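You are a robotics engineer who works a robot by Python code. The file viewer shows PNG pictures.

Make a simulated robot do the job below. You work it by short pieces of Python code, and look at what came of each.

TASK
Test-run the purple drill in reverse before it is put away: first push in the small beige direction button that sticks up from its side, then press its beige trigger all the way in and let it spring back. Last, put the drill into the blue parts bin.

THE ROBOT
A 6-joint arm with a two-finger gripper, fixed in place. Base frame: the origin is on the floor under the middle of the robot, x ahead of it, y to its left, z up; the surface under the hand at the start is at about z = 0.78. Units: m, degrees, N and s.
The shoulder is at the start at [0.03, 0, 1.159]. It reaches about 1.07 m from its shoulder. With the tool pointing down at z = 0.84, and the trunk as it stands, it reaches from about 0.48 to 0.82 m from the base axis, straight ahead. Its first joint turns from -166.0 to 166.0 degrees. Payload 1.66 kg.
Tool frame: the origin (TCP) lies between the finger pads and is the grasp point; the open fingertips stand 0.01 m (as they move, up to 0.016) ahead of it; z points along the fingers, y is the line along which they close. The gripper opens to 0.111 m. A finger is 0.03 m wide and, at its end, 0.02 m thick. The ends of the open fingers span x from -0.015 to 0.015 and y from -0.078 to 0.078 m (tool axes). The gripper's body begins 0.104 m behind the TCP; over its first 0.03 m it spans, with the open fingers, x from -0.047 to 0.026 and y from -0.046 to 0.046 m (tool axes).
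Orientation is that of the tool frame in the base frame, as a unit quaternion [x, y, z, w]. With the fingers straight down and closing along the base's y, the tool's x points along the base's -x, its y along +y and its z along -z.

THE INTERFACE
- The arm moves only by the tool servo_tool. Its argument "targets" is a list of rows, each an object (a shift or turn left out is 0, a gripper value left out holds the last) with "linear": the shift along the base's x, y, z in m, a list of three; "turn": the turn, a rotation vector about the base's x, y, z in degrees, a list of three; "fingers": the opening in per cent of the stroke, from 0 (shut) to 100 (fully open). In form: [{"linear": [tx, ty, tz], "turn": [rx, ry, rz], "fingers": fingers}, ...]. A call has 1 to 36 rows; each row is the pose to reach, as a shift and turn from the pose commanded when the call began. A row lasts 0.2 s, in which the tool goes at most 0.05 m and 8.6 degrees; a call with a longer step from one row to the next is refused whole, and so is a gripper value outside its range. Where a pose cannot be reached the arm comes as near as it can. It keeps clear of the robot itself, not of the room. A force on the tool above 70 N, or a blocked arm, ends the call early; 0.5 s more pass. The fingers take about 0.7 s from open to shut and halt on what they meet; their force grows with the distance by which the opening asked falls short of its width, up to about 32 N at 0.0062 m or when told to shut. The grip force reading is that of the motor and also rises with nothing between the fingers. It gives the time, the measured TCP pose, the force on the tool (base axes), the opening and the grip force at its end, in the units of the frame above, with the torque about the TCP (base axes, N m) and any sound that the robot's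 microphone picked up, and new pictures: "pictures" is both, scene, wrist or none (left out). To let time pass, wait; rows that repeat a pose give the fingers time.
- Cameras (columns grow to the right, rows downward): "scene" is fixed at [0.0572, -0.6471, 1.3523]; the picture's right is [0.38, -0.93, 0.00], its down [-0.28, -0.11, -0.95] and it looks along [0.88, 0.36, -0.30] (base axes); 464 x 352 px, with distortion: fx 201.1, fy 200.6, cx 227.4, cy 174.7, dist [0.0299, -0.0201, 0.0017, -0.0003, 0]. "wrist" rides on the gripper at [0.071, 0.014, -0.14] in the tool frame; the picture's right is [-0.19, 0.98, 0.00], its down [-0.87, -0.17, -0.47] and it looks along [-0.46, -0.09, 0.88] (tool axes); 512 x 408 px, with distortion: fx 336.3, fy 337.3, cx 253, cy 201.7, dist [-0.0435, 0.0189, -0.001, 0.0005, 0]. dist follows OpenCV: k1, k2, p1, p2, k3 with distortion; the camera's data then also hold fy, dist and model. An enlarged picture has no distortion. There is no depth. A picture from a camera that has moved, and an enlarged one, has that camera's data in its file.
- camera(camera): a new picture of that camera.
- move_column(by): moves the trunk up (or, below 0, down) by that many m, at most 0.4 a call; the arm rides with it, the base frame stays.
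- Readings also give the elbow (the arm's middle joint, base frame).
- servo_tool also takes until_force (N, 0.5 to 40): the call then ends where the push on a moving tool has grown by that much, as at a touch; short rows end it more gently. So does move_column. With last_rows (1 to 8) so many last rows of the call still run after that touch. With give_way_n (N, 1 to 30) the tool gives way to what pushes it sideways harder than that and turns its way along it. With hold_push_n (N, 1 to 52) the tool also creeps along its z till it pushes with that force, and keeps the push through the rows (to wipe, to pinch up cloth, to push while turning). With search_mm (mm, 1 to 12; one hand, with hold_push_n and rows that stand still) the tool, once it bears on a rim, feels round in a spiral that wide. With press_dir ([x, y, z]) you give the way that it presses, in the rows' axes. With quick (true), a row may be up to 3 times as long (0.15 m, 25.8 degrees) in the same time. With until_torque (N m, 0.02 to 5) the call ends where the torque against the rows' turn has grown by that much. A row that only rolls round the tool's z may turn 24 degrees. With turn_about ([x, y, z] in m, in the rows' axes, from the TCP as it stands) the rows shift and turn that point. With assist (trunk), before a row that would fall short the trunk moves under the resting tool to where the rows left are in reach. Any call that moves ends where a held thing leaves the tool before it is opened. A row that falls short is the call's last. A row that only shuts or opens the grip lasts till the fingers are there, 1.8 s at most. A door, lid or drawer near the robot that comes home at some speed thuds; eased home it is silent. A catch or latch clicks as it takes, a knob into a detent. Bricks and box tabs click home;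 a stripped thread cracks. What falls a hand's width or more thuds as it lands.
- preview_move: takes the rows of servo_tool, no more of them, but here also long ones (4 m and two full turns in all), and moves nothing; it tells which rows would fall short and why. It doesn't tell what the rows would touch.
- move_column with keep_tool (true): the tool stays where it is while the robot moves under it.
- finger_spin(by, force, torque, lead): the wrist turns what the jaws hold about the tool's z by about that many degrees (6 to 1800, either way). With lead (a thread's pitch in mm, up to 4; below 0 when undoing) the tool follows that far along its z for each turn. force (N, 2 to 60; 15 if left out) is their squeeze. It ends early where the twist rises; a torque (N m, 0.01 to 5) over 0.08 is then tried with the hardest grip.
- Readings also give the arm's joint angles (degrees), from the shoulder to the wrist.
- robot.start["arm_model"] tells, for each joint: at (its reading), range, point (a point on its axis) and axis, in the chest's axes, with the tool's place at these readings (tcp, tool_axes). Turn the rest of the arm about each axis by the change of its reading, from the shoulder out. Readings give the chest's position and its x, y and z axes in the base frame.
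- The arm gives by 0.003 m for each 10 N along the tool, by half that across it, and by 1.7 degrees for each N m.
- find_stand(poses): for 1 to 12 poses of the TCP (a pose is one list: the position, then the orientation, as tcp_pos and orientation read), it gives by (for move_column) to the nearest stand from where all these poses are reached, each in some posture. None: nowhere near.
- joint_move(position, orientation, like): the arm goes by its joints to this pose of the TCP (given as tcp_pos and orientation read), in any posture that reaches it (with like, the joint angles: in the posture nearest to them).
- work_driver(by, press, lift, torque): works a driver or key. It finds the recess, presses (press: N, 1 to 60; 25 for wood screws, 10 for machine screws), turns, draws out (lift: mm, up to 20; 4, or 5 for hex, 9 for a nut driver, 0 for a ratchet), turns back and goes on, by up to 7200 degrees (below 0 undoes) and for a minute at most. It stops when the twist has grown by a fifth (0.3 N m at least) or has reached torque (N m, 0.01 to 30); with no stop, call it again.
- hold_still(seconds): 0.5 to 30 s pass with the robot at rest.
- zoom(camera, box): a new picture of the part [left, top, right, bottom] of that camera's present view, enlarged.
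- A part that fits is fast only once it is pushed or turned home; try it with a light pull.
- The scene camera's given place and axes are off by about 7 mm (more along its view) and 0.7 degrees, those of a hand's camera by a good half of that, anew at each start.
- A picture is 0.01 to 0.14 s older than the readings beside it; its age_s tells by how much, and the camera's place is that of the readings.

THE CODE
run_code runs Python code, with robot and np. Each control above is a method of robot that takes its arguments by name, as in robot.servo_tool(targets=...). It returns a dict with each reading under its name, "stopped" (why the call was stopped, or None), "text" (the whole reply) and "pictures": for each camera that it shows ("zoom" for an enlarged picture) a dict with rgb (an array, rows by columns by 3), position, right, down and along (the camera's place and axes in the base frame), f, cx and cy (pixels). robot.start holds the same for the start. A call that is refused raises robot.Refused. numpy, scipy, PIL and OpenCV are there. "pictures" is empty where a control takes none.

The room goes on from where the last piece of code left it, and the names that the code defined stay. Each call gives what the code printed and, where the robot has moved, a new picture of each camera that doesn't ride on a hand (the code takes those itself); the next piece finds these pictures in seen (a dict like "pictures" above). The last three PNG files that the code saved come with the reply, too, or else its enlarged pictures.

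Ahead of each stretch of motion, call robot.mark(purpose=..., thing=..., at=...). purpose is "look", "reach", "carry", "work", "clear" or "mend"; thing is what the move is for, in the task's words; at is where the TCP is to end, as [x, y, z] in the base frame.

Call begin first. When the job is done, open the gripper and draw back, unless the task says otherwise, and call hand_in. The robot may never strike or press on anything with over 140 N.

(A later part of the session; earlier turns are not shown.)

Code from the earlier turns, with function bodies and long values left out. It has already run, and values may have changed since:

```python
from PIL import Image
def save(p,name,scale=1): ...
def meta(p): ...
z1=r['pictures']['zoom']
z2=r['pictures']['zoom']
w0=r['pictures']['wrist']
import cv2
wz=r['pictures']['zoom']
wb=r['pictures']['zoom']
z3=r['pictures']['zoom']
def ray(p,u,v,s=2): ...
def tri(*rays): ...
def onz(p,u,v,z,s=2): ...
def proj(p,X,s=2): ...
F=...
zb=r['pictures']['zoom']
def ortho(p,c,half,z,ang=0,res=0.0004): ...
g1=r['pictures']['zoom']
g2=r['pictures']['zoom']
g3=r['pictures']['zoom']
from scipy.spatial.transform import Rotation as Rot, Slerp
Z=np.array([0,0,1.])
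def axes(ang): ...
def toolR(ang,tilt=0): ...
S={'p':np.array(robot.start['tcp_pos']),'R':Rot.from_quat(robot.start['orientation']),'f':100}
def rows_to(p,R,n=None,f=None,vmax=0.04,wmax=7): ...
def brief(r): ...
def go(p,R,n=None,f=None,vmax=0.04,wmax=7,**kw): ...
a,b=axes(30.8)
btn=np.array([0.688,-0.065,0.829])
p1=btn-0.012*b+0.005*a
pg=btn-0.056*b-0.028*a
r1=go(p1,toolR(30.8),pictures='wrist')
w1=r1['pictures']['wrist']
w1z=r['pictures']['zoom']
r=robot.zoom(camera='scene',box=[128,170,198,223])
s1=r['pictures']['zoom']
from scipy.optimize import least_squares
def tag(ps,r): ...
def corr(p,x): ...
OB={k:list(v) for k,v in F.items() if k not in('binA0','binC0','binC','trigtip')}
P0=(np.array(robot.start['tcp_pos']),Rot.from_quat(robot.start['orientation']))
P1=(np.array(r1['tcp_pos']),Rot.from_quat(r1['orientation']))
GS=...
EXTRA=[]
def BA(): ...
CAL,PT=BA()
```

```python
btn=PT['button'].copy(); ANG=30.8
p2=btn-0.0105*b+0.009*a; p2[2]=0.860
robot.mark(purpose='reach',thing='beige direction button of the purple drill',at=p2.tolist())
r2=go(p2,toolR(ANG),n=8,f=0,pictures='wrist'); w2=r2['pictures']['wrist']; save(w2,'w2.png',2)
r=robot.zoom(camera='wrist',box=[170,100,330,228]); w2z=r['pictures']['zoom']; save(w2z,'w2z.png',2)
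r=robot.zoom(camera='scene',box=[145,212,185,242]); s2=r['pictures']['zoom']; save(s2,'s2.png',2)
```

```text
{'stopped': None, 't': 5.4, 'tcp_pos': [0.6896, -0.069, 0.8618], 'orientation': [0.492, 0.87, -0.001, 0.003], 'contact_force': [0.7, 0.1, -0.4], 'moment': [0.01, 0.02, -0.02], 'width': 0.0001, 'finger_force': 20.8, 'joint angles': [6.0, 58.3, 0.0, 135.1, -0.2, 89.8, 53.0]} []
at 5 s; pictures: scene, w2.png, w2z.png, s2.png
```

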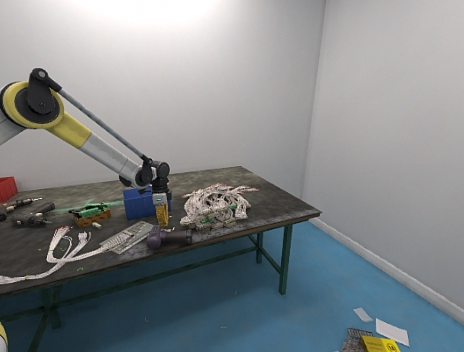

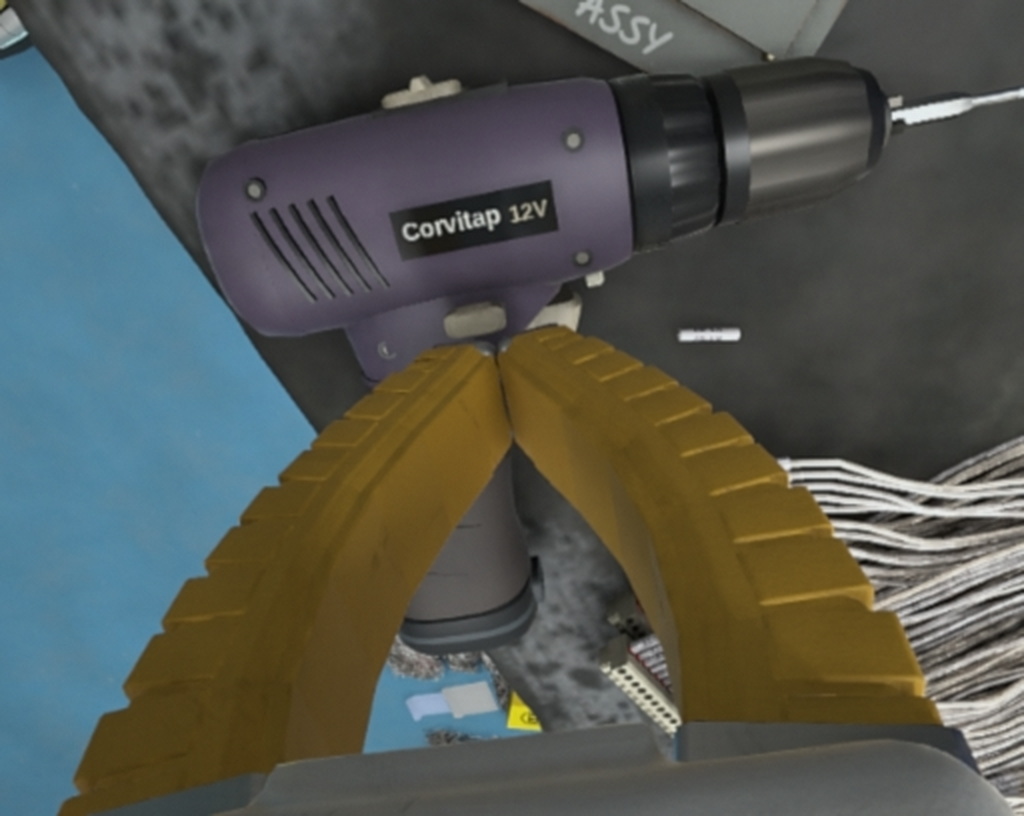

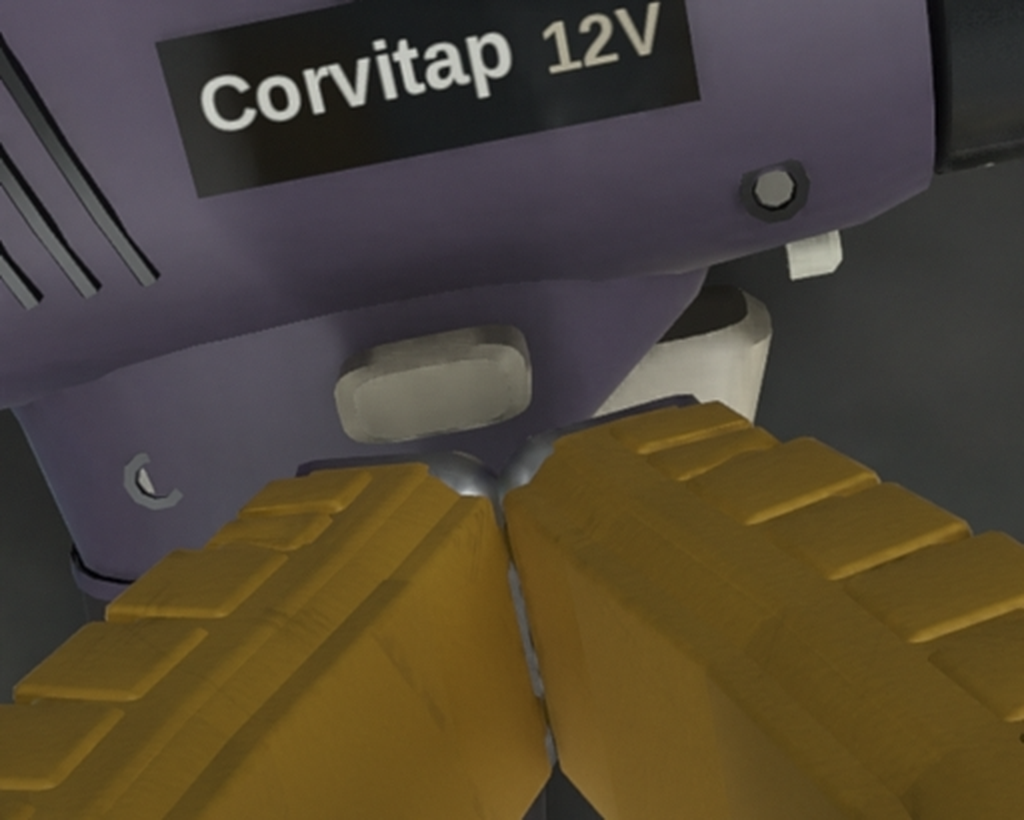

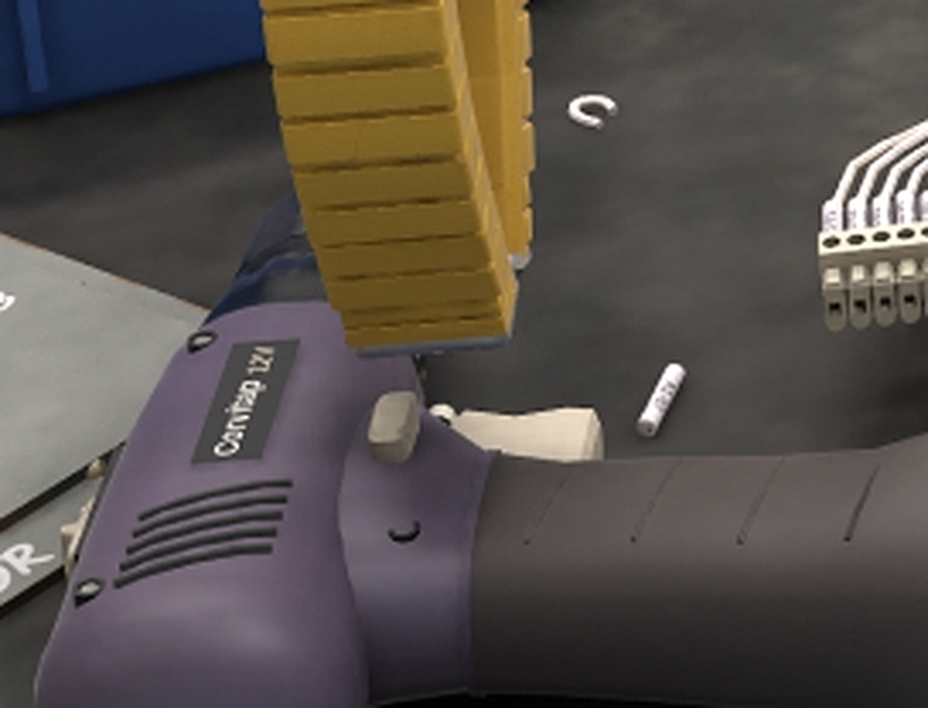

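```python
rr=robot.camera(camera='wrist'); print(rr['text']); w2b=rr['pictures']['wrist']; print(meta(w2),meta(w2z))
tag([w2,w2z,w2b],r2); s2['cam']='s'
for k,o in {'button':(w2z,433,396),'screwFT':(w2,573,140),'screwFB':(w2z,774,189),'screwH':(w2z,153,481),'screwR':(w2,254,189),'l1':(w2z,157,42),'l2':(w2z,198,198),'l3':(w2z,700,100),'f1':(w2,681,335),'f2':(w2,739,334)}.items(): OB[k].append(o)
CAL,PT=BA()
def C(p): return corr(p,CAL)
btn=PT['button'].copy()
def loc(X): d=np.array(X)-btn; return np.array([d@a,d@b,X[2]])
X,e=tri(ray(C(w2z),301,468),ray(C(s2),357,352)); print('corner',X,e,loc(X), S['R'].inv().apply(X-S['p']))
print('TCP',loc(S['p']))
for k in PT: print(k,loc(PT[k]))
# button base and trigger
print('btn base rear',[loc(onz(C(z3),368,358,z)) for z in (0.818,0.82,0.822,0.824)])
print('trig tip',loc(tri(ray(C(wz),325,538),ray(C(z3),627,293),ray(C(w1z),814,678))[0]))
```

```text
taken
{'position': array([ 0.6651, -0.0006,  1.0025]), 'right': array([0.9398, 0.3417, 0.0019]), 'down': array([ 0.2998, -0.8271,  0.4753]), 'along': array([ 0.164 , -0.4462, -0.8798]), 'f': 336.3, 'cx': 253.0, 'cy': 201.7, 'fy': 337.3, 'dist': array([-0.0435,  0.0189, -0.001 ,  0.0005,  0.    ]), 'model': 'radial', 'age_s': 0.111} {'position': array([ 0.6651, -0.0006,  1.0025]), 'right': array([0.9398, 0.3417, 0.0019]), 'down': array([ 0.2998, -0.8271,  0.4753]), 'along': array([ 0.164 , -0.4462, -0.8798]), 'f': 1070.1, 'cx': 265.7, 'cy': 325.0, 'age_s': 0.111}
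rms 0.42167328984910113 scene [-0.0041  0.0035  0.0133] [-0.5696 -0.4746  0.0453] wrist [-0.0024 -0.0007 -0.0022] [ 0.3515 -0.3219  0.3327]
button [ 0.6768 -0.067   0.8288] [0.0013 0.0012 0.0037]
screwFT [ 0.6843 -0.0135  0.8282] [0.0013 0.0013 0.0037]
screwFB [ 0.6982 -0.0405  0.8269] [0.0014 0.0013 0.0037]
screwH [ 0.6557 -0.0864  0.8218] [0.0011 0.0011 0.0036]
screwR [ 0.6121 -0.0518  0.8279] [0.001  0.0011 0.0036]
tip [0.8031 0.041  0.805 ] [0.002  0.0018 0.004 ]
l1 [ 0.6466 -0.0449  0.8316] [0.0011 0.0011 0.0037]
l2 [ 0.653  -0.0561  0.8313] [0.0011 0.0011 0.0036]
l3 [ 0.6889 -0.0347  0.8313] [0.0014 0.0013 0.0037]
l4 [ 0.6822 -0.0239  0.8313] [0.0013 0.0013 0.0037]
clip [0.8565 0.0304 0.779 ] [0.0025 0.002  0.0043]
f1 [ 0.7515 -0.065   0.7801] [0.0017 0.0015 0.0039]
f2 [ 0.7711 -0.0577  0.7805] [0.0018 0.0015 0.0039]
platehole [0.7561 0.1407 0.781 ] [0.0023 0.0019 0.0043]
binA [0.9102 0.0639 0.9006] [0.003  0.0022 0.0041]
binB [1.0047 0.1746 0.8989] [0.0042 0.0028 0.0045]
[ 0.0151 -0.0448 -0.1421  0.0152 -0.0442 -0.1178  0.0082 -0.0455 -0.1111]
corner [ 0.6675 -0.0687  0.849 ] [0.0003 0.0003] [-0.0088  0.0034  0.849 ] [ 0.0136 -0.0191  0.011 ]
TCP [ 0.0103 -0.0102  0.86  ]
button [0.     0.     0.8288]
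screwFT [0.0339 0.0421 0.8282]
screwFB [0.032  0.0118 0.8269]
screwH [-0.028  -0.0058  0.8218]
screwR [-0.0477  0.0462  0.8279]
tip [0.1638 0.0281 0.805 ]
l1 [-0.0146  0.0345  0.8316]
l2 [-0.0148  0.0216  0.8313]
l3 [0.0269 0.0216 0.8313]
l4 [0.0268 0.0343 0.8313]
clip [ 0.2043 -0.0083  0.779 ]
f1 [ 0.0652 -0.0365  0.7801]
f2 [ 0.0858 -0.0403  0.7805]
platehole [0.1745 0.1378 0.781 ]
binA [ 0.2676 -0.0071  0.9006]
binB [0.4054 0.0396 0.8989]
btn base rear [array([0.0017, 0.0022, 0.818 ]), array([-0.0014,  0.0016,  0.82  ]), array([-0.0045,  0.0009,  0.822 ]), array([-0.0076,  0.0002,  0.824 ])]
trig tip [ 0.0289 -0.0323  0.8084]
at 5 s; pictures: none, as the robot has not moved
```

```python
p3=S['p'].copy(); p3[2]=0.834
robot.mark(purpose='work',thing='beige direction button of the purple drill',at=p3.tolist())
dz=[0.004,0.008,0.012,0.0145]+list(np.arange(0.016,0.0301,0.001))
r3=robot.servo_tool(targets=[{'linear':[0,0,-float(d)]} for d in dz],until_force=12)
print(r3['text'])
r=robot.zoom(camera='wrist',box=[170,100,330,228]); w3z=r['pictures']['zoom']; save(w3z,'w3z.png',2)
r=robot.zoom(camera='scene',box=[145,212,185,242]); s3=r['pictures']['zoom']; save(s3,'s3.png',2)
```

```text
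t: 10.1
tcp_pos: [0.6896, -0.0701, 0.8363]
orientation: [0.492, 0.87, -0.001, 0.002]
contact_force: [0.1, -0.2, 6.2]
moment: [0.04, 0.0, 0.01]
width: 0.0001
finger_force: 23.6
joint angles: [6.0, 61.2, 0.0, 137.1, -0.2, 89.9, 53.0]
elbow: [0.355, -0.0355, 1.3389]
joints allow a turn about the tool's z of: [120.0, -220.0]
trunk travel left (down, up): [-0.157, 0.433]
chest position: [-0.0001, -0.0004, 1.1591]
chest axes: [[1.0, 0.0, 0.0003], [0.0, 1.0, 0.0], [-0.0003, 0.0, 1.0]]
heard: click
stopped in row 19: the force on the tool changed by as much as was asked; the commanded pose now lies on the row's line, as far along as the tool got
at 10 s; pictures: scene, w3z.png, s3.png
```

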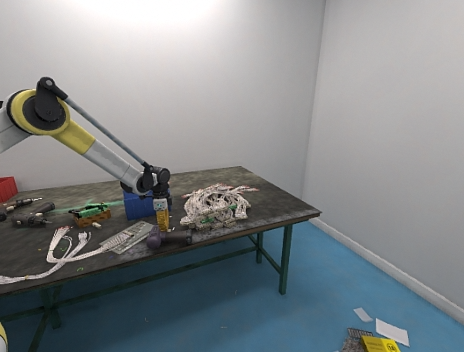

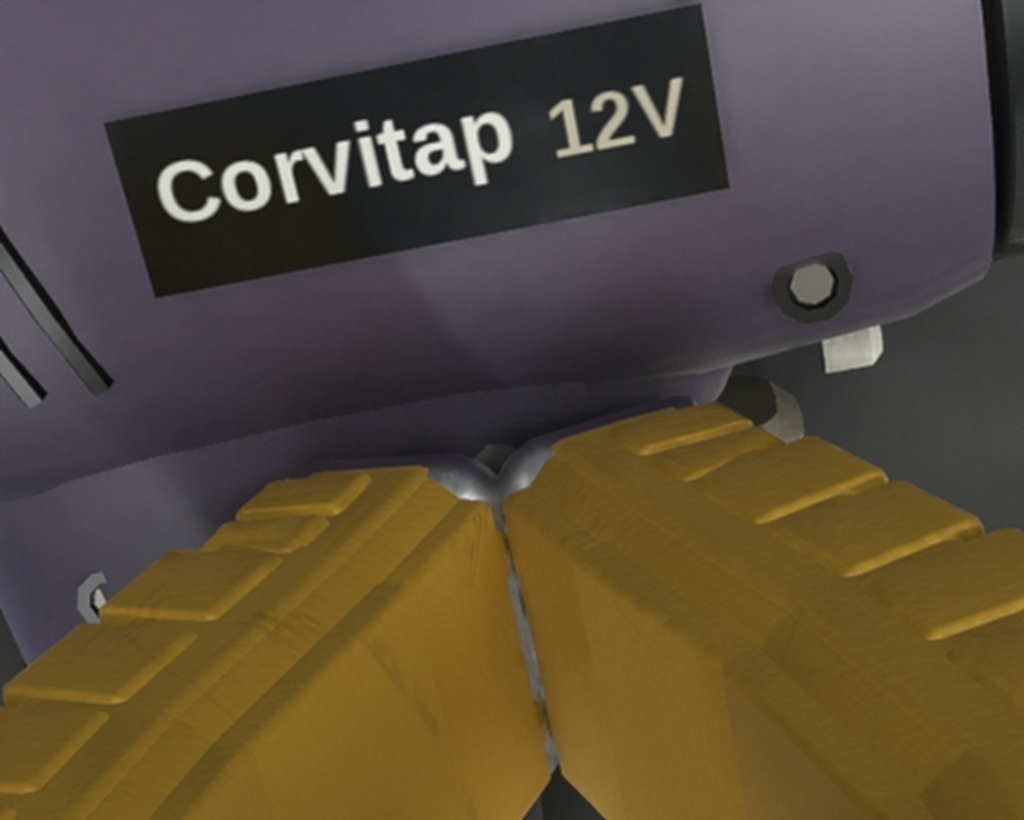

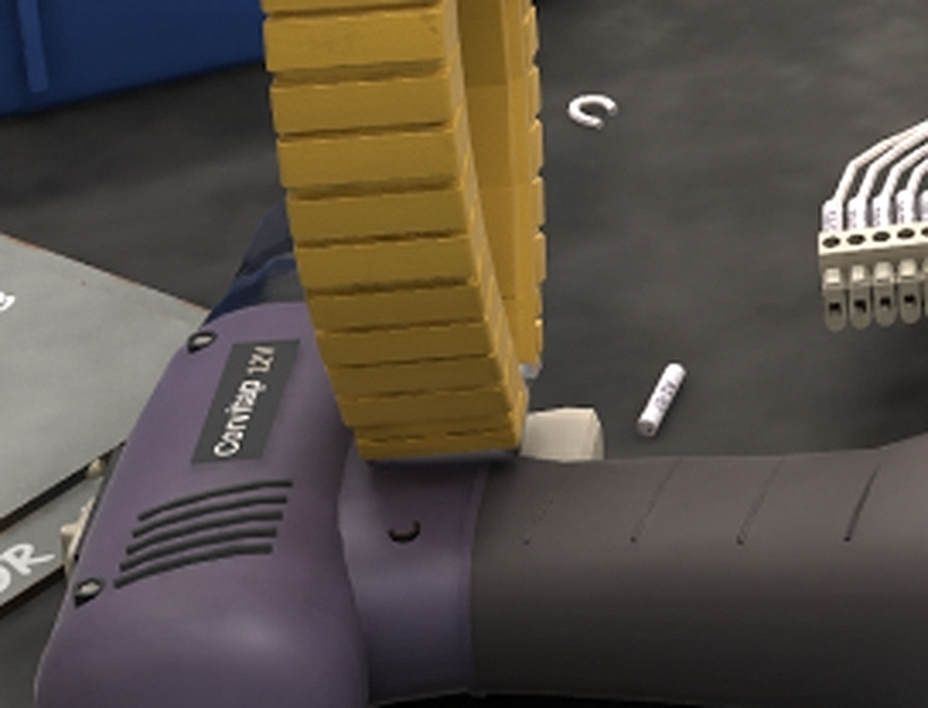

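```python
S['p']=np.array([p2[0],p2[1],0.8350])
p4=btn-0.0095*a-0.0245*b; p4[2]=0.862
robot.mark(purpose='reach',thing='beige trigger of the purple drill',at=p4.tolist())
d=p4-S['p']
rows=[{'linear':[d[0]*s,d[1]*s,d[2]*h],'fingers':f} for s,h,f in [(0,0.25,0),(0.15,0.6,25),(0.45,0.85,55),(0.8,1,85),(1,1,88)]]
r4=robot.servo_tool(targets=rows); S['p']=p4.copy(); S['f']=88; print(r4['text'],p4)
r=robot.zoom(camera='wrist',box=[170,100,330,228]); w4z=r['pictures']['zoom']; save(w4z,'w4z.png',2)
r=robot.zoom(camera='scene',box=[145,212,185,242]); s4=r['pictures']['zoom']; save(s4,'s4.png',2)
w4=robot.camera(camera='wrist')['pictures']['wrist']; save(w4,'w4.png',2)
```

```text
t: 11.3
tcp_pos: [0.6822, -0.0923, 0.8609]
orientation: [0.492, 0.87, 0.0, 0.003]
contact_force: [0.6, 0.0, -0.3]
moment: [0.0, 0.01, -0.02]
width: 0.0972
finger_force: 1.0
joint angles: [8.0, 57.5, 0.0, 136.0, -0.1, 89.8, 51.0]
elbow: [0.3429, -0.0426, 1.3588]
joints allow a turn about the tool's z of: [120.0, -220.0]
trunk travel left (down, up): [-0.157, 0.433]
chest position: [0.0, -0.0004, 1.1592]
chest axes: [[1.0, 0.0, 0.0002], [0.0, 1.0, 0.0001], [-0.0002, -0.0001, 1.0]] [ 0.6812 -0.093   0.862 ]
at 11 s; pictures: scene, w4z.png, s4.png, w4.png
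```

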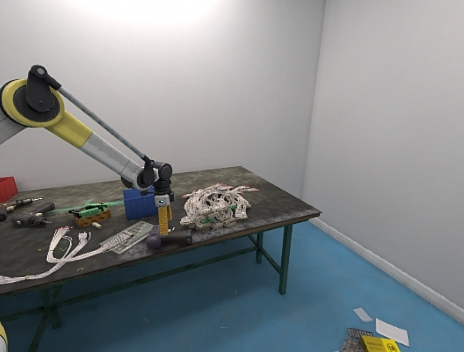

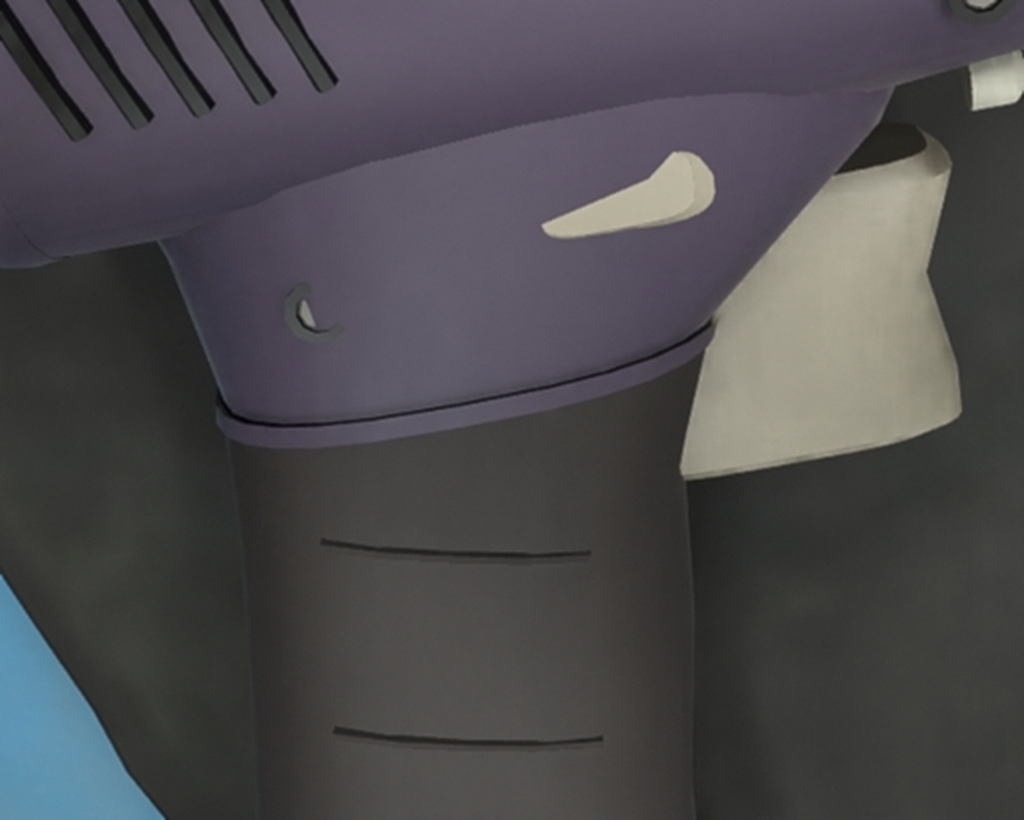

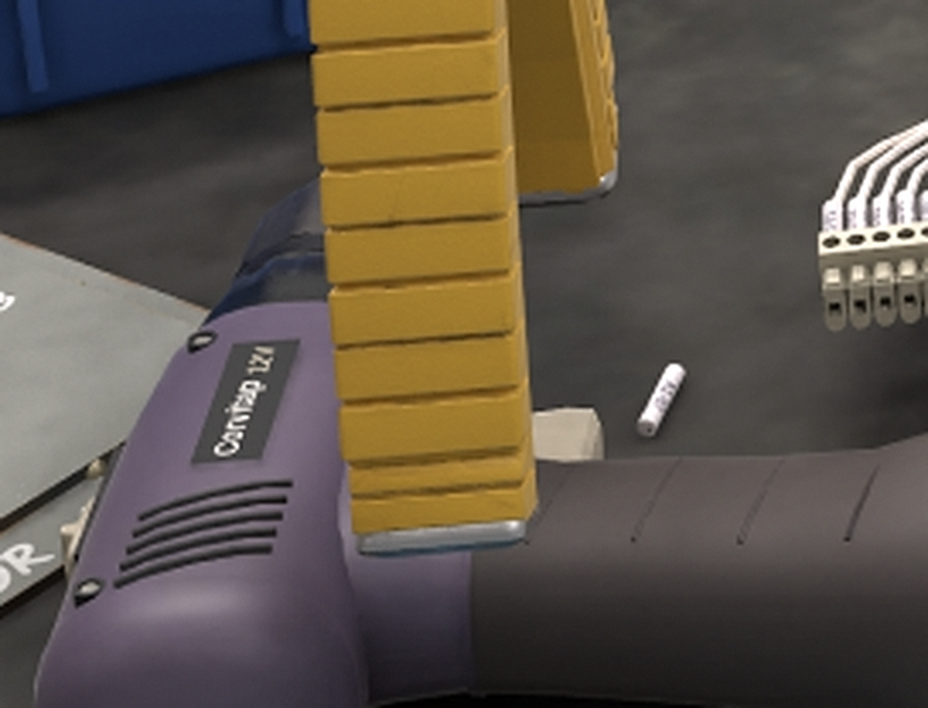

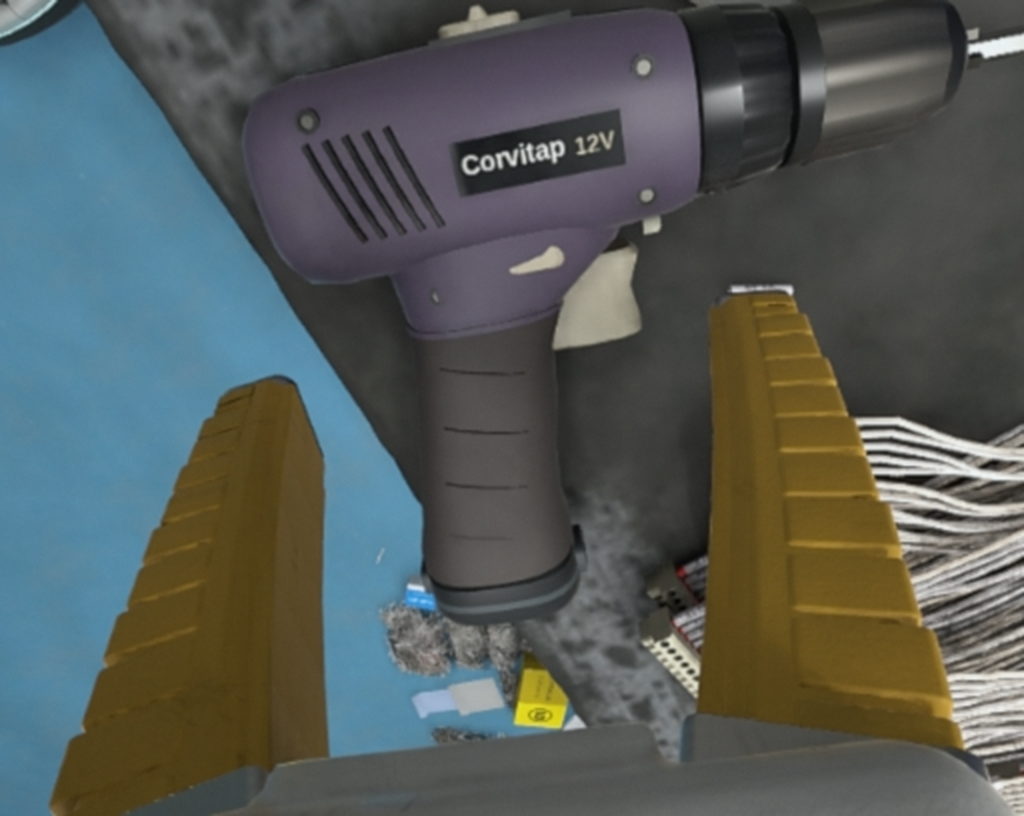

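```python
tag([w4,w4z],r4)
for n,(u,v) in {'trig top':(950,165),'trig mid':(927,270),'trig low':(961,405),'trig bottom rear':(683,477),'neck rear top':(160,243),'neck rear':(218,405),'h rear 1':(240,560),'h rear 2':(256,750),'h front 1':(692,580),'h front 2':(692,780),'barrel bot':(30,267),'led':(1000,108)}.items():
    print(n,loc(onz(C(w4z),u,v,0.805)))
def grid_ortho(p,z,name):
    im=ortho(C(p),btn[:2]+0.03*a[:2]-0.04*b[:2],0.15,z,ANG,res=0.0003).copy()
    for k in range(-20,21,2):
        u=int(500+(k*0.01-0.03)/0.0003); v=int(500-(k*0.01+0.04)/0.0003)
        cv2.line(im,(u,0),(u,999),(255,255,0),1); cv2.line(im,(0,v),(999,v),(255,255,0),1)
        cv2.putText(im,str(k*10),(u+2,990),0,0.45,(255,255,255)); cv2.putText(im,str(k*10),(2,v-2),0,0.45,(255,255,255))
    Image.fromarray(im).save(name)
grid_ortho(w4,0.804,'o1.png'); grid_ortho(w1,0.804,'o2.png')
```

```text
trig top [ 0.0303 -0.009   0.805 ]
trig mid [ 0.0271 -0.0187  0.805 ]
trig low [ 0.0289 -0.0331  0.805 ]
trig bottom rear [ 0.0006 -0.0354  0.805 ]
neck rear top [-0.0444 -0.0018  0.805 ]
neck rear [-0.0433 -0.0188  0.805 ]
h rear 1 [-0.0455 -0.0357  0.805 ]
h rear 2 [-0.0496 -0.0579  0.805 ]
h front 1 [-0.0003 -0.047   0.805 ]
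h front 2 [-0.0042 -0.0708  0.805 ]
barrel bot [-0.0572 -0.0016  0.805 ]
led [ 0.0355 -0.0045  0.805 ]
at 11 s; pictures: o1.png, o2.png
```

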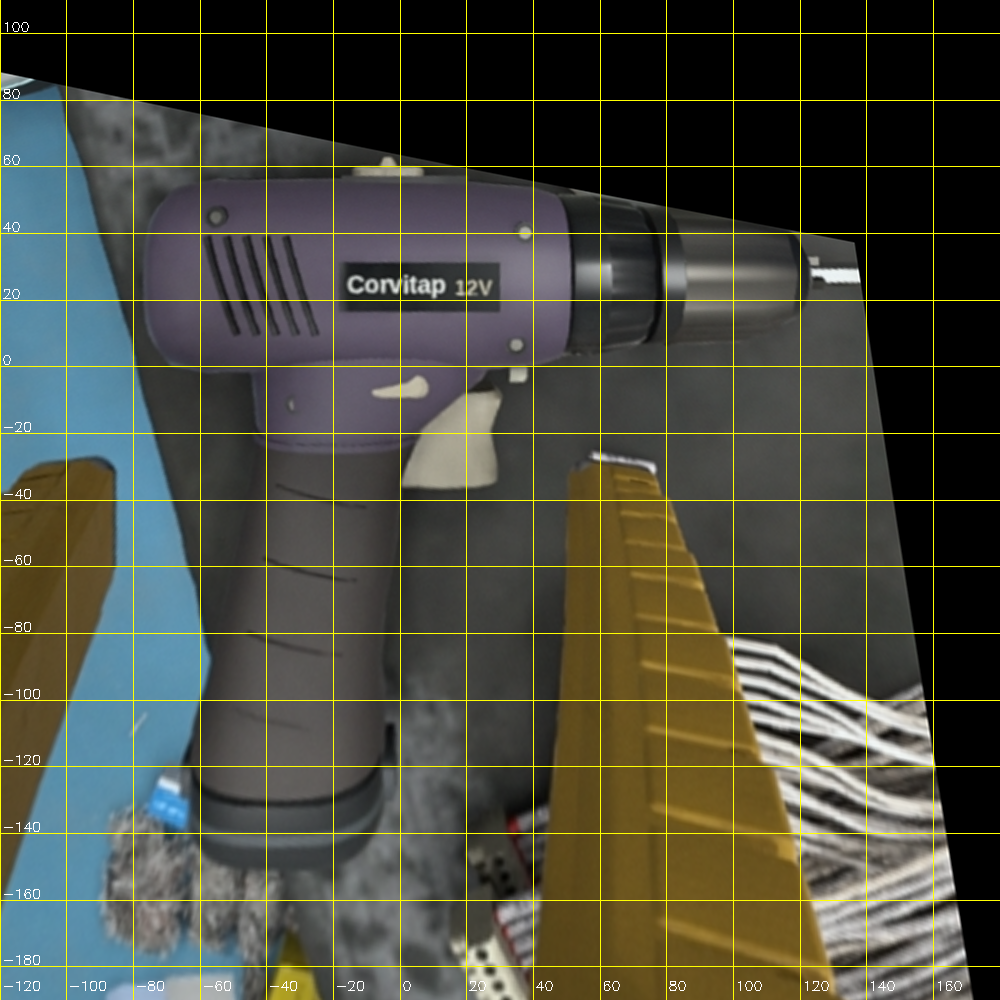

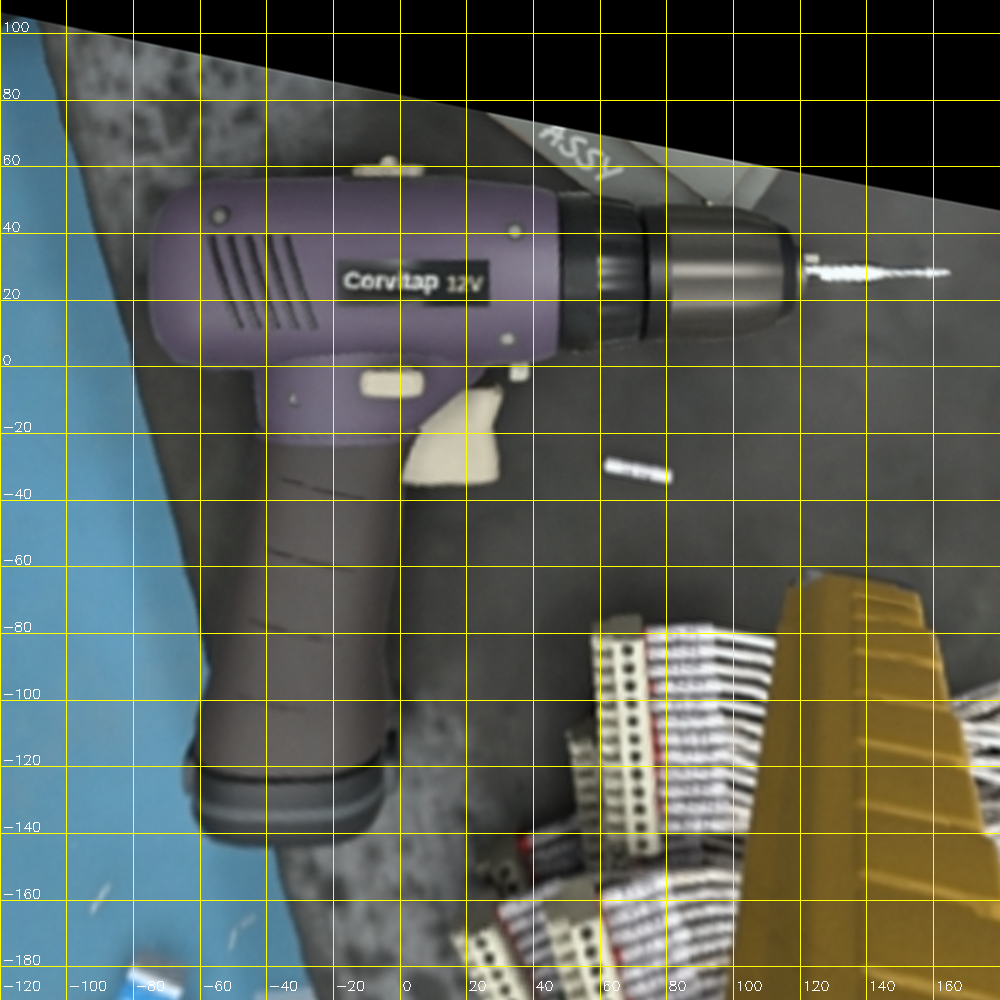

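```python
p5=btn-0.0105*a-0.0245*b; p5[2]=0.803
robot.mark(purpose='reach',thing='beige trigger of the purple drill',at=p5.tolist())
r5=go(p5,toolR(ANG),n=7,until_force=8)
w5=robot.camera(camera='wrist')['pictures']['wrist']; save(w5,'w5.png',2); tag([w5],r5)
if not r5['stopped']:
    robot.mark(purpose='work',thing='beige trigger of the purple drill',at=p5.tolist())
    r6=robot.servo_tool(targets=[{'fingers':f} for f in (72,60,45,0,0,0)]); S['f']=0; print(r6['text'])
    w6=robot.camera(camera='wrist')['pictures']['wrist']; save(w6,'w6.png',2); tag([w6],r6)
    r=robot.zoom(camera='wrist',box=[190,110,350,238]); w6z=r['pictures']['zoom']; save(w6z,'w6z.png',2)
```

```text
{'stopped': None, 't': 14.2, 'tcp_pos': [0.6794, -0.0942, 0.8042], 'orientation': [0.492, 0.87, -0.001, 0.002], 'contact_force': [0.7, 0.3, 0.1], 'moment': [0.0, 0.03, -0.04], 'width': 0.0972, 'finger_force': 0.7, 'joint angles': [8.1, 64.3, 0.0, 141.0, -0.1, 89.9, 50.9]} []
t: 16.6
tcp_pos: [0.6795, -0.0915, 0.803]
orientation: [0.494, 0.869, 0.004, 0.002]
contact_force: [1.6, 0.3, 1.5]
mean force: [3.2, 1.14, 0.29]
moment: [0.08, -0.24, -0.15]
width: 0.066
finger_force: 30.4
joint angles: [8.2, 64.4, 0.0, 141.0, 0.4, 89.7, 51.1]
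elbow: [0.3646, -0.048, 1.3192]
joints allow a turn about the tool's z of: [120.0, -220.0]
trunk travel left (down, up): [-0.157, 0.433]
chest position: [0.0003, -0.0004, 1.1592]
chest axes: [[1.0, 0.0, -0.0001], [0.0, 1.0, 0.0], [0.0001, 0.0, 1.0]]
heard: click
at 17 s; pictures: scene, w5.png, w6.png, w6z.png
```

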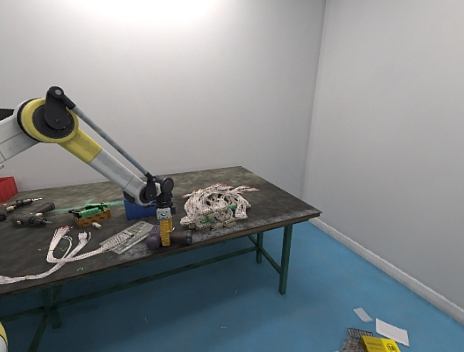

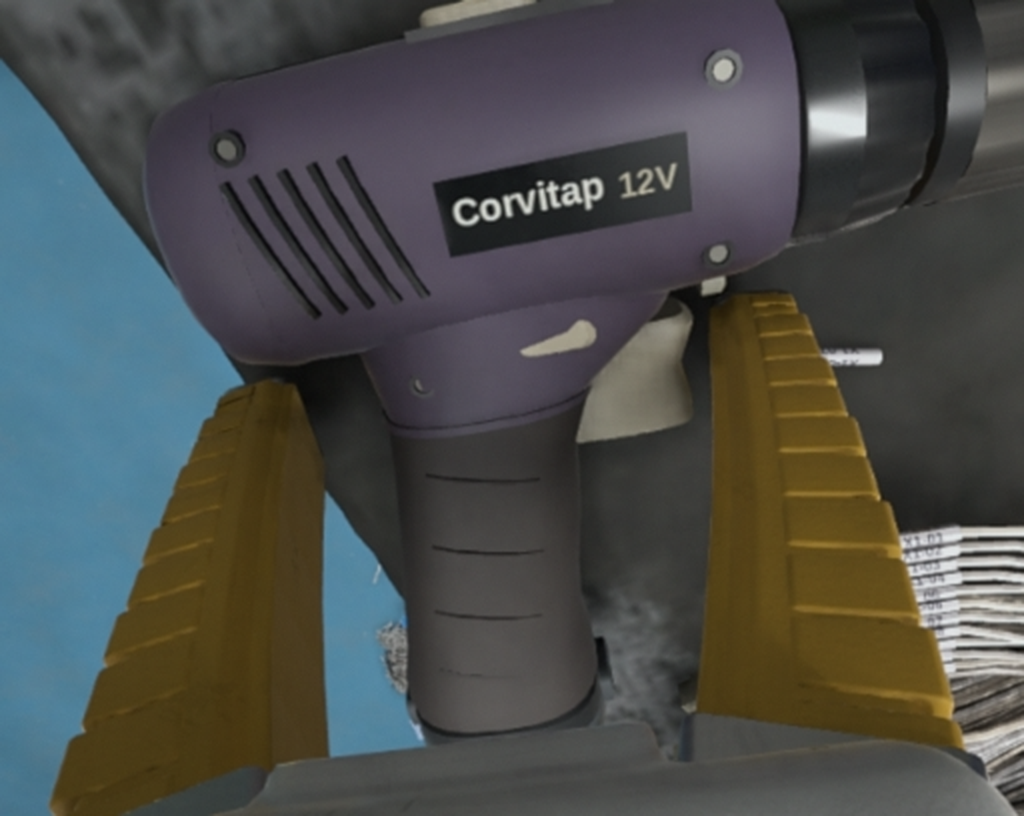

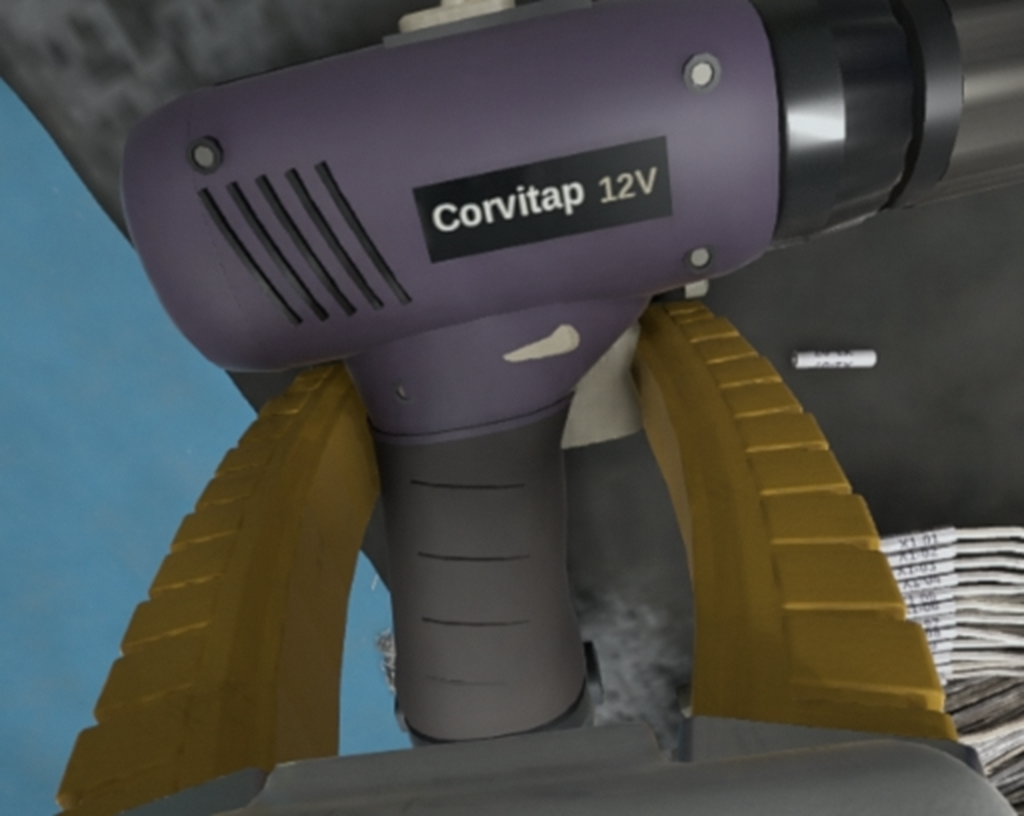

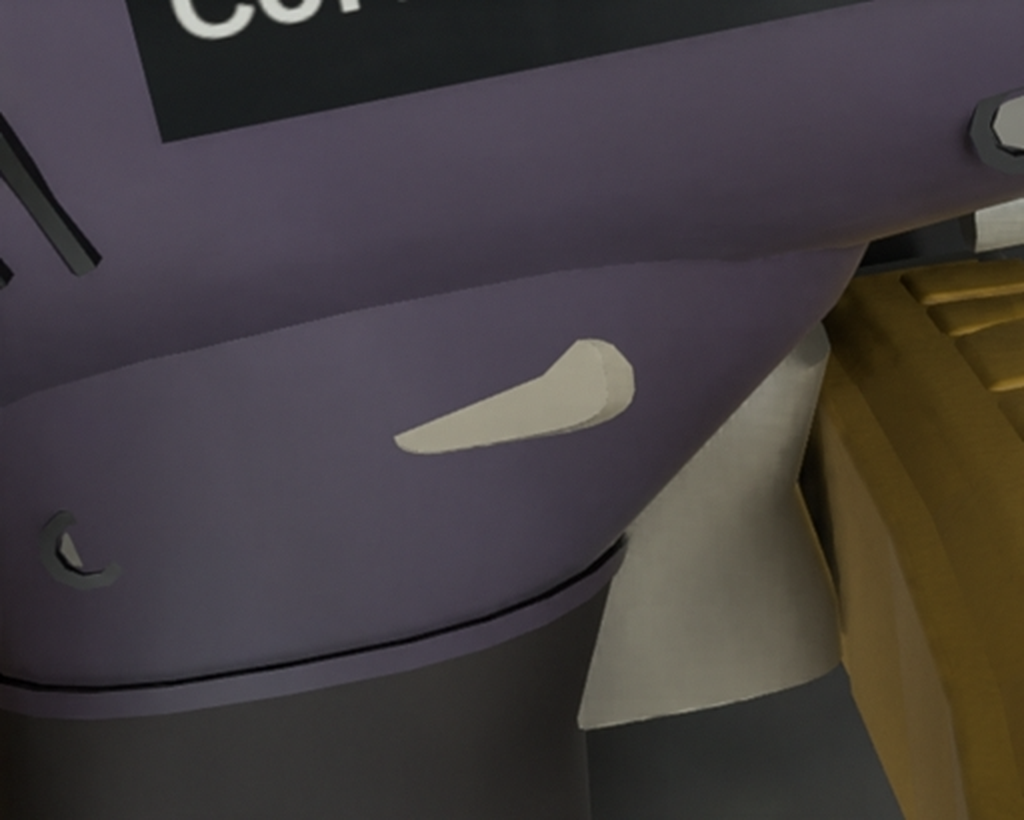

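```python
tag([w6z],r6)
for n,(u,v) in {'trig top':(829,350),'trig mid':(798,483),'trig low':(840,655),'trig bottom rear':(581,726),'neck tip':(867,245),'neck bend':(842,295),'neck':(740,400),'finger corner':(850,280)}.items():
    print(n,loc(onz(C(w6z),u,v,0.805)))
r=robot.zoom(camera='wrist',box=[290,135,370,199]); save(r['pictures']['zoom'],'a.png',2)
r=robot.zoom(camera='scene',box=[145,212,195,250]); save(r['pictures']['zoom'],'b.png',2)
```

```text
trig top [ 0.0204 -0.009   0.805 ]
trig mid [ 0.017  -0.0188  0.805 ]
trig low [ 0.0185 -0.0336  0.805 ]
trig bottom rear [-0.0016 -0.0358  0.805 ]
neck tip [ 0.0237 -0.0019  0.805 ]
neck bend [ 0.0217 -0.0051  0.805 ]
neck [ 0.0138 -0.0115  0.805 ]
finger corner [ 0.0223 -0.0041  0.805 ]
at 19 s; pictures: a.png, b.png
```

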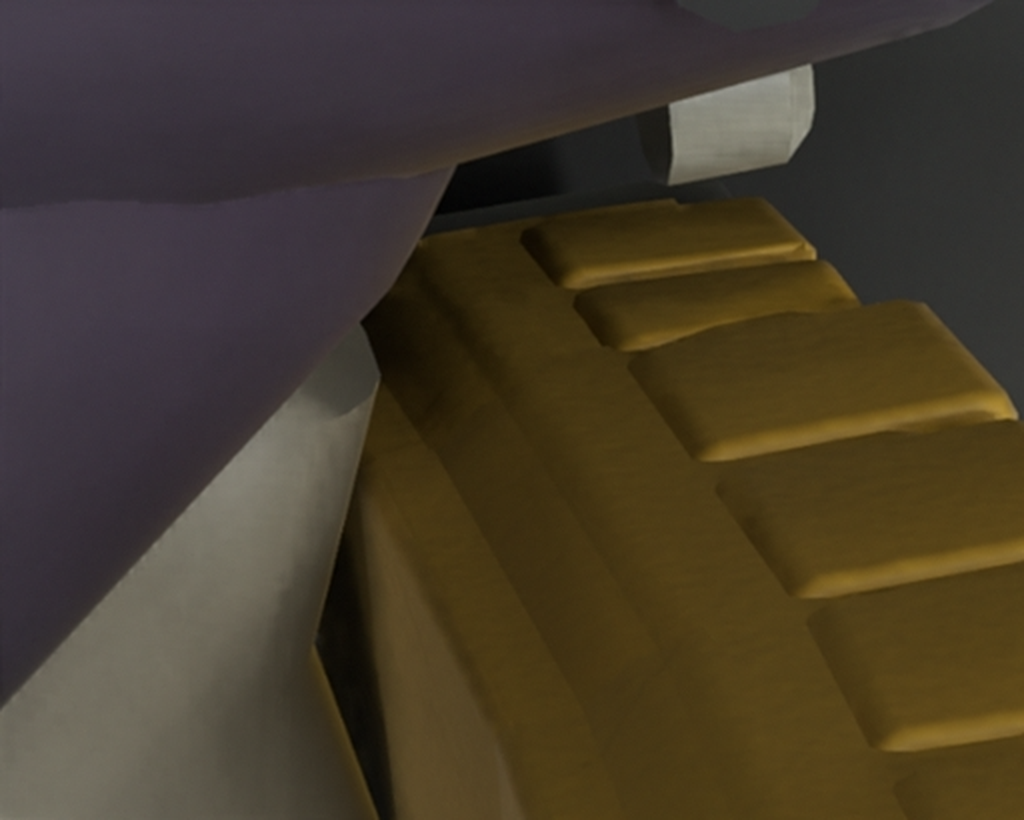

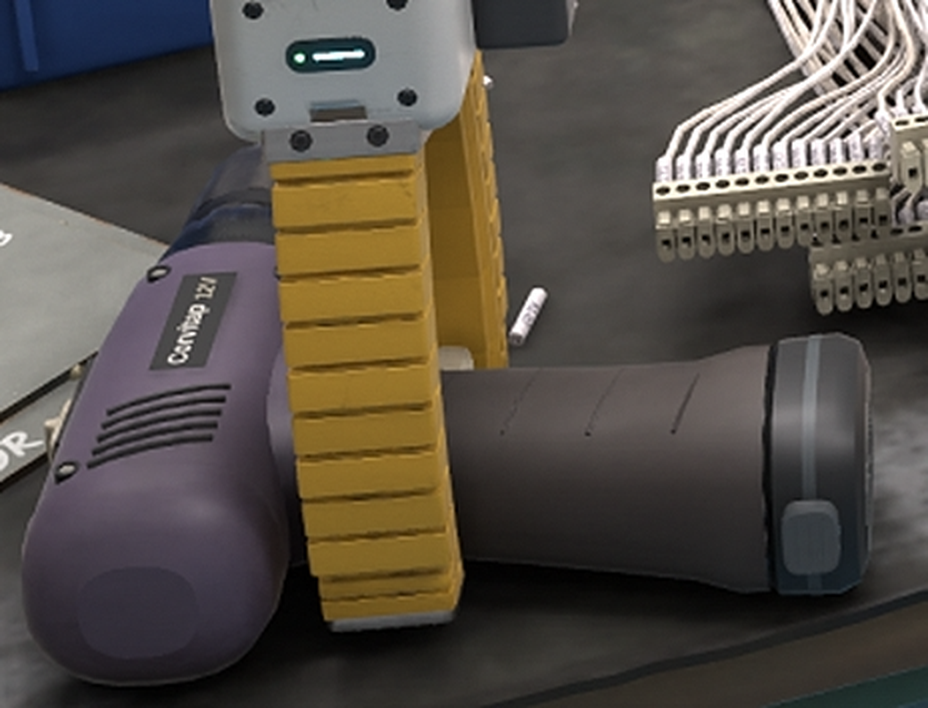

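```python
# edge points -> box fit
def boxpts(x):
    cx,cy,yaw,L,W,z0,z1_=x[:7]; l,w=axes(yaw); c=np.array([cx,cy,0])
    P={}
    for n,(i,j) in {'A':(1,-1),'B':(1,1),'C':(-1,-1),'D':(-1,1)}.items():
        P[n]=c+i*L/2*l+j*W/2*w+Z*z1_; P[n+'0']=c+i*L/2*l+j*W/2*w+Z*z0
    return P
ED=[(zb,'C','A',[(200,317),(450,272),(750,218)]),(zb,'D','B',[(150,177),(400,137),(700,90)]),(zb,'A','B',[(745,112),(790,188)]),(zb,'C0','A0',[(220,631),(500,569),(790,502)]),
(zb,'A','A0',[(805,250),(818,470)]),(zb,'C','C0',[(118,370),(168,610)]),(zb,'D','D0',[(105,215),(122,305)]),
(wb,'C','A',[(500,275),(350,470),(230,625)]),(wb,'A','B',[(260,682),(470,763)]),(wb,'B','D',[(560,745),(680,620)]),(wb,'C0','A0',[(460,95),(320,287),(240,395)]),(wb,'C0','D0',[(540,76),(720,167)]),(wb,'A','A0',[(217,450),(210,620)])]
def resb(x):
    P=boxpts(x); R=[]
    for p,n1,n2,pts in ED:
        u1=proj(C(p),P[n1]); u2=proj(C(p),P[n2]); t=(u2-u1)/np.linalg.norm(u2-u1)
        for q in pts: d=np.array(q)-u1; R.append(t[0]*d[1]-t[1]*d[0])
    return R
s=least_squares(resb,[0.87,0.19,-40,0.235,0.148,0.779,0.9]); BX=s.x; print(BX,np.round(s.fun,1)); BP=boxpts(BX); print(BP)
Lb,Wb=axes(BX[2]); cb=np.array([BX[0],BX[1],BX[5]])
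def bloc(X): d=np.array(X)-cb; return np.stack([d@Lb,d@Wb,d[...,2]],-1)
def onplane(p,u,v,X0,n):
    o,d=ray(C(p),u,v); return o+d*((X0-o)@n)/(d@n)
for n,(u,v) in {'front lip near':(543,150),'front lip':(733,243),'front post':(569,238)}.items(): print(n,bloc(onplane(wb,u,v,BP['C'],Lb)))
print('floor corner',[bloc(onz(C(wb),480,541,z)) for z in (0.780,0.783,0.786)])
print('ledge far end',bloc(tri(ray(C(wb),517,727),ray(C(zb),709,118))[0]),bloc(onplane(zb,709,112,BP['B']-0.003*Wb,Wb)),bloc(onplane(zb,711,135,BP['B']-0.003*Wb,Wb)),bloc(onplane(zb,725,109,BP['B']-0.003*Wb,Wb)))
for p,nm in ((zb,'a.png'),(wb,'b.png')):
    im=cv2.resize(p['rgb'],None,fx=2,fy=2,interpolation=cv2.INTER_CUBIC)
    for n1,n2 in [('A','B'),('B','D'),('D','C'),('C','A'),('A0','B0'),('B0','D0'),('D0','C0'),('C0','A0'),('A','A0'),('B','B0'),('C','C0'),('D','D0')]:
        cv2.line(im,tuple(int(round(v)) for v in proj(C(p),BP[n1])),tuple(int(round(v)) for v in proj(C(p),BP[n2])),(255,255,0),1)
    Image.fromarray(im).save(nm)
```

```text
[  0.8675   0.1934 -39.8034   0.2307   0.1475   0.7821   0.9016] [ 0.3  1.   1.8 -0.1  0.7  2.6  4.9  1.4  1.   1.9  0.1 -0.   9.   3.3
 -3.5  2.   1.   4.5  3.   2.5  4.4  5.8  0.8  0.5 -3.7 -1.3  1.   1.1
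  2.7  7.5  1.9]
{'A': array([0.9089, 0.0629, 0.9016]), 'A0': array([0.9089, 0.0629, 0.7821]), 'B': array([1.0033, 0.1762, 0.9016]), 'B0': array([1.0033, 0.1762, 0.7821]), 'C': array([0.7317, 0.2106, 0.9016]), 'C0': array([0.7317, 0.2106, 0.7821]), 'D': array([0.8261, 0.3239, 0.9016]), 'D0': array([0.8261, 0.3239, 0.7821])}
front lip near [-0.1153 -0.0615  0.0637]
front lip [-0.1153  0.0228  0.0647]
front post [-0.1153 -0.0629  0.1179]
floor corner [array([ 0.1116,  0.0696, -0.0021]), array([0.1091, 0.0675, 0.0009]), array([0.1067, 0.0654, 0.0039])]
ledge far end [0.1067 0.0657 0.1069] [0.1089 0.0708 0.1093] [0.1087 0.0708 0.0991] [0.1154 0.0708 0.1094]
at 19 s; pictures: a.png, b.png
```

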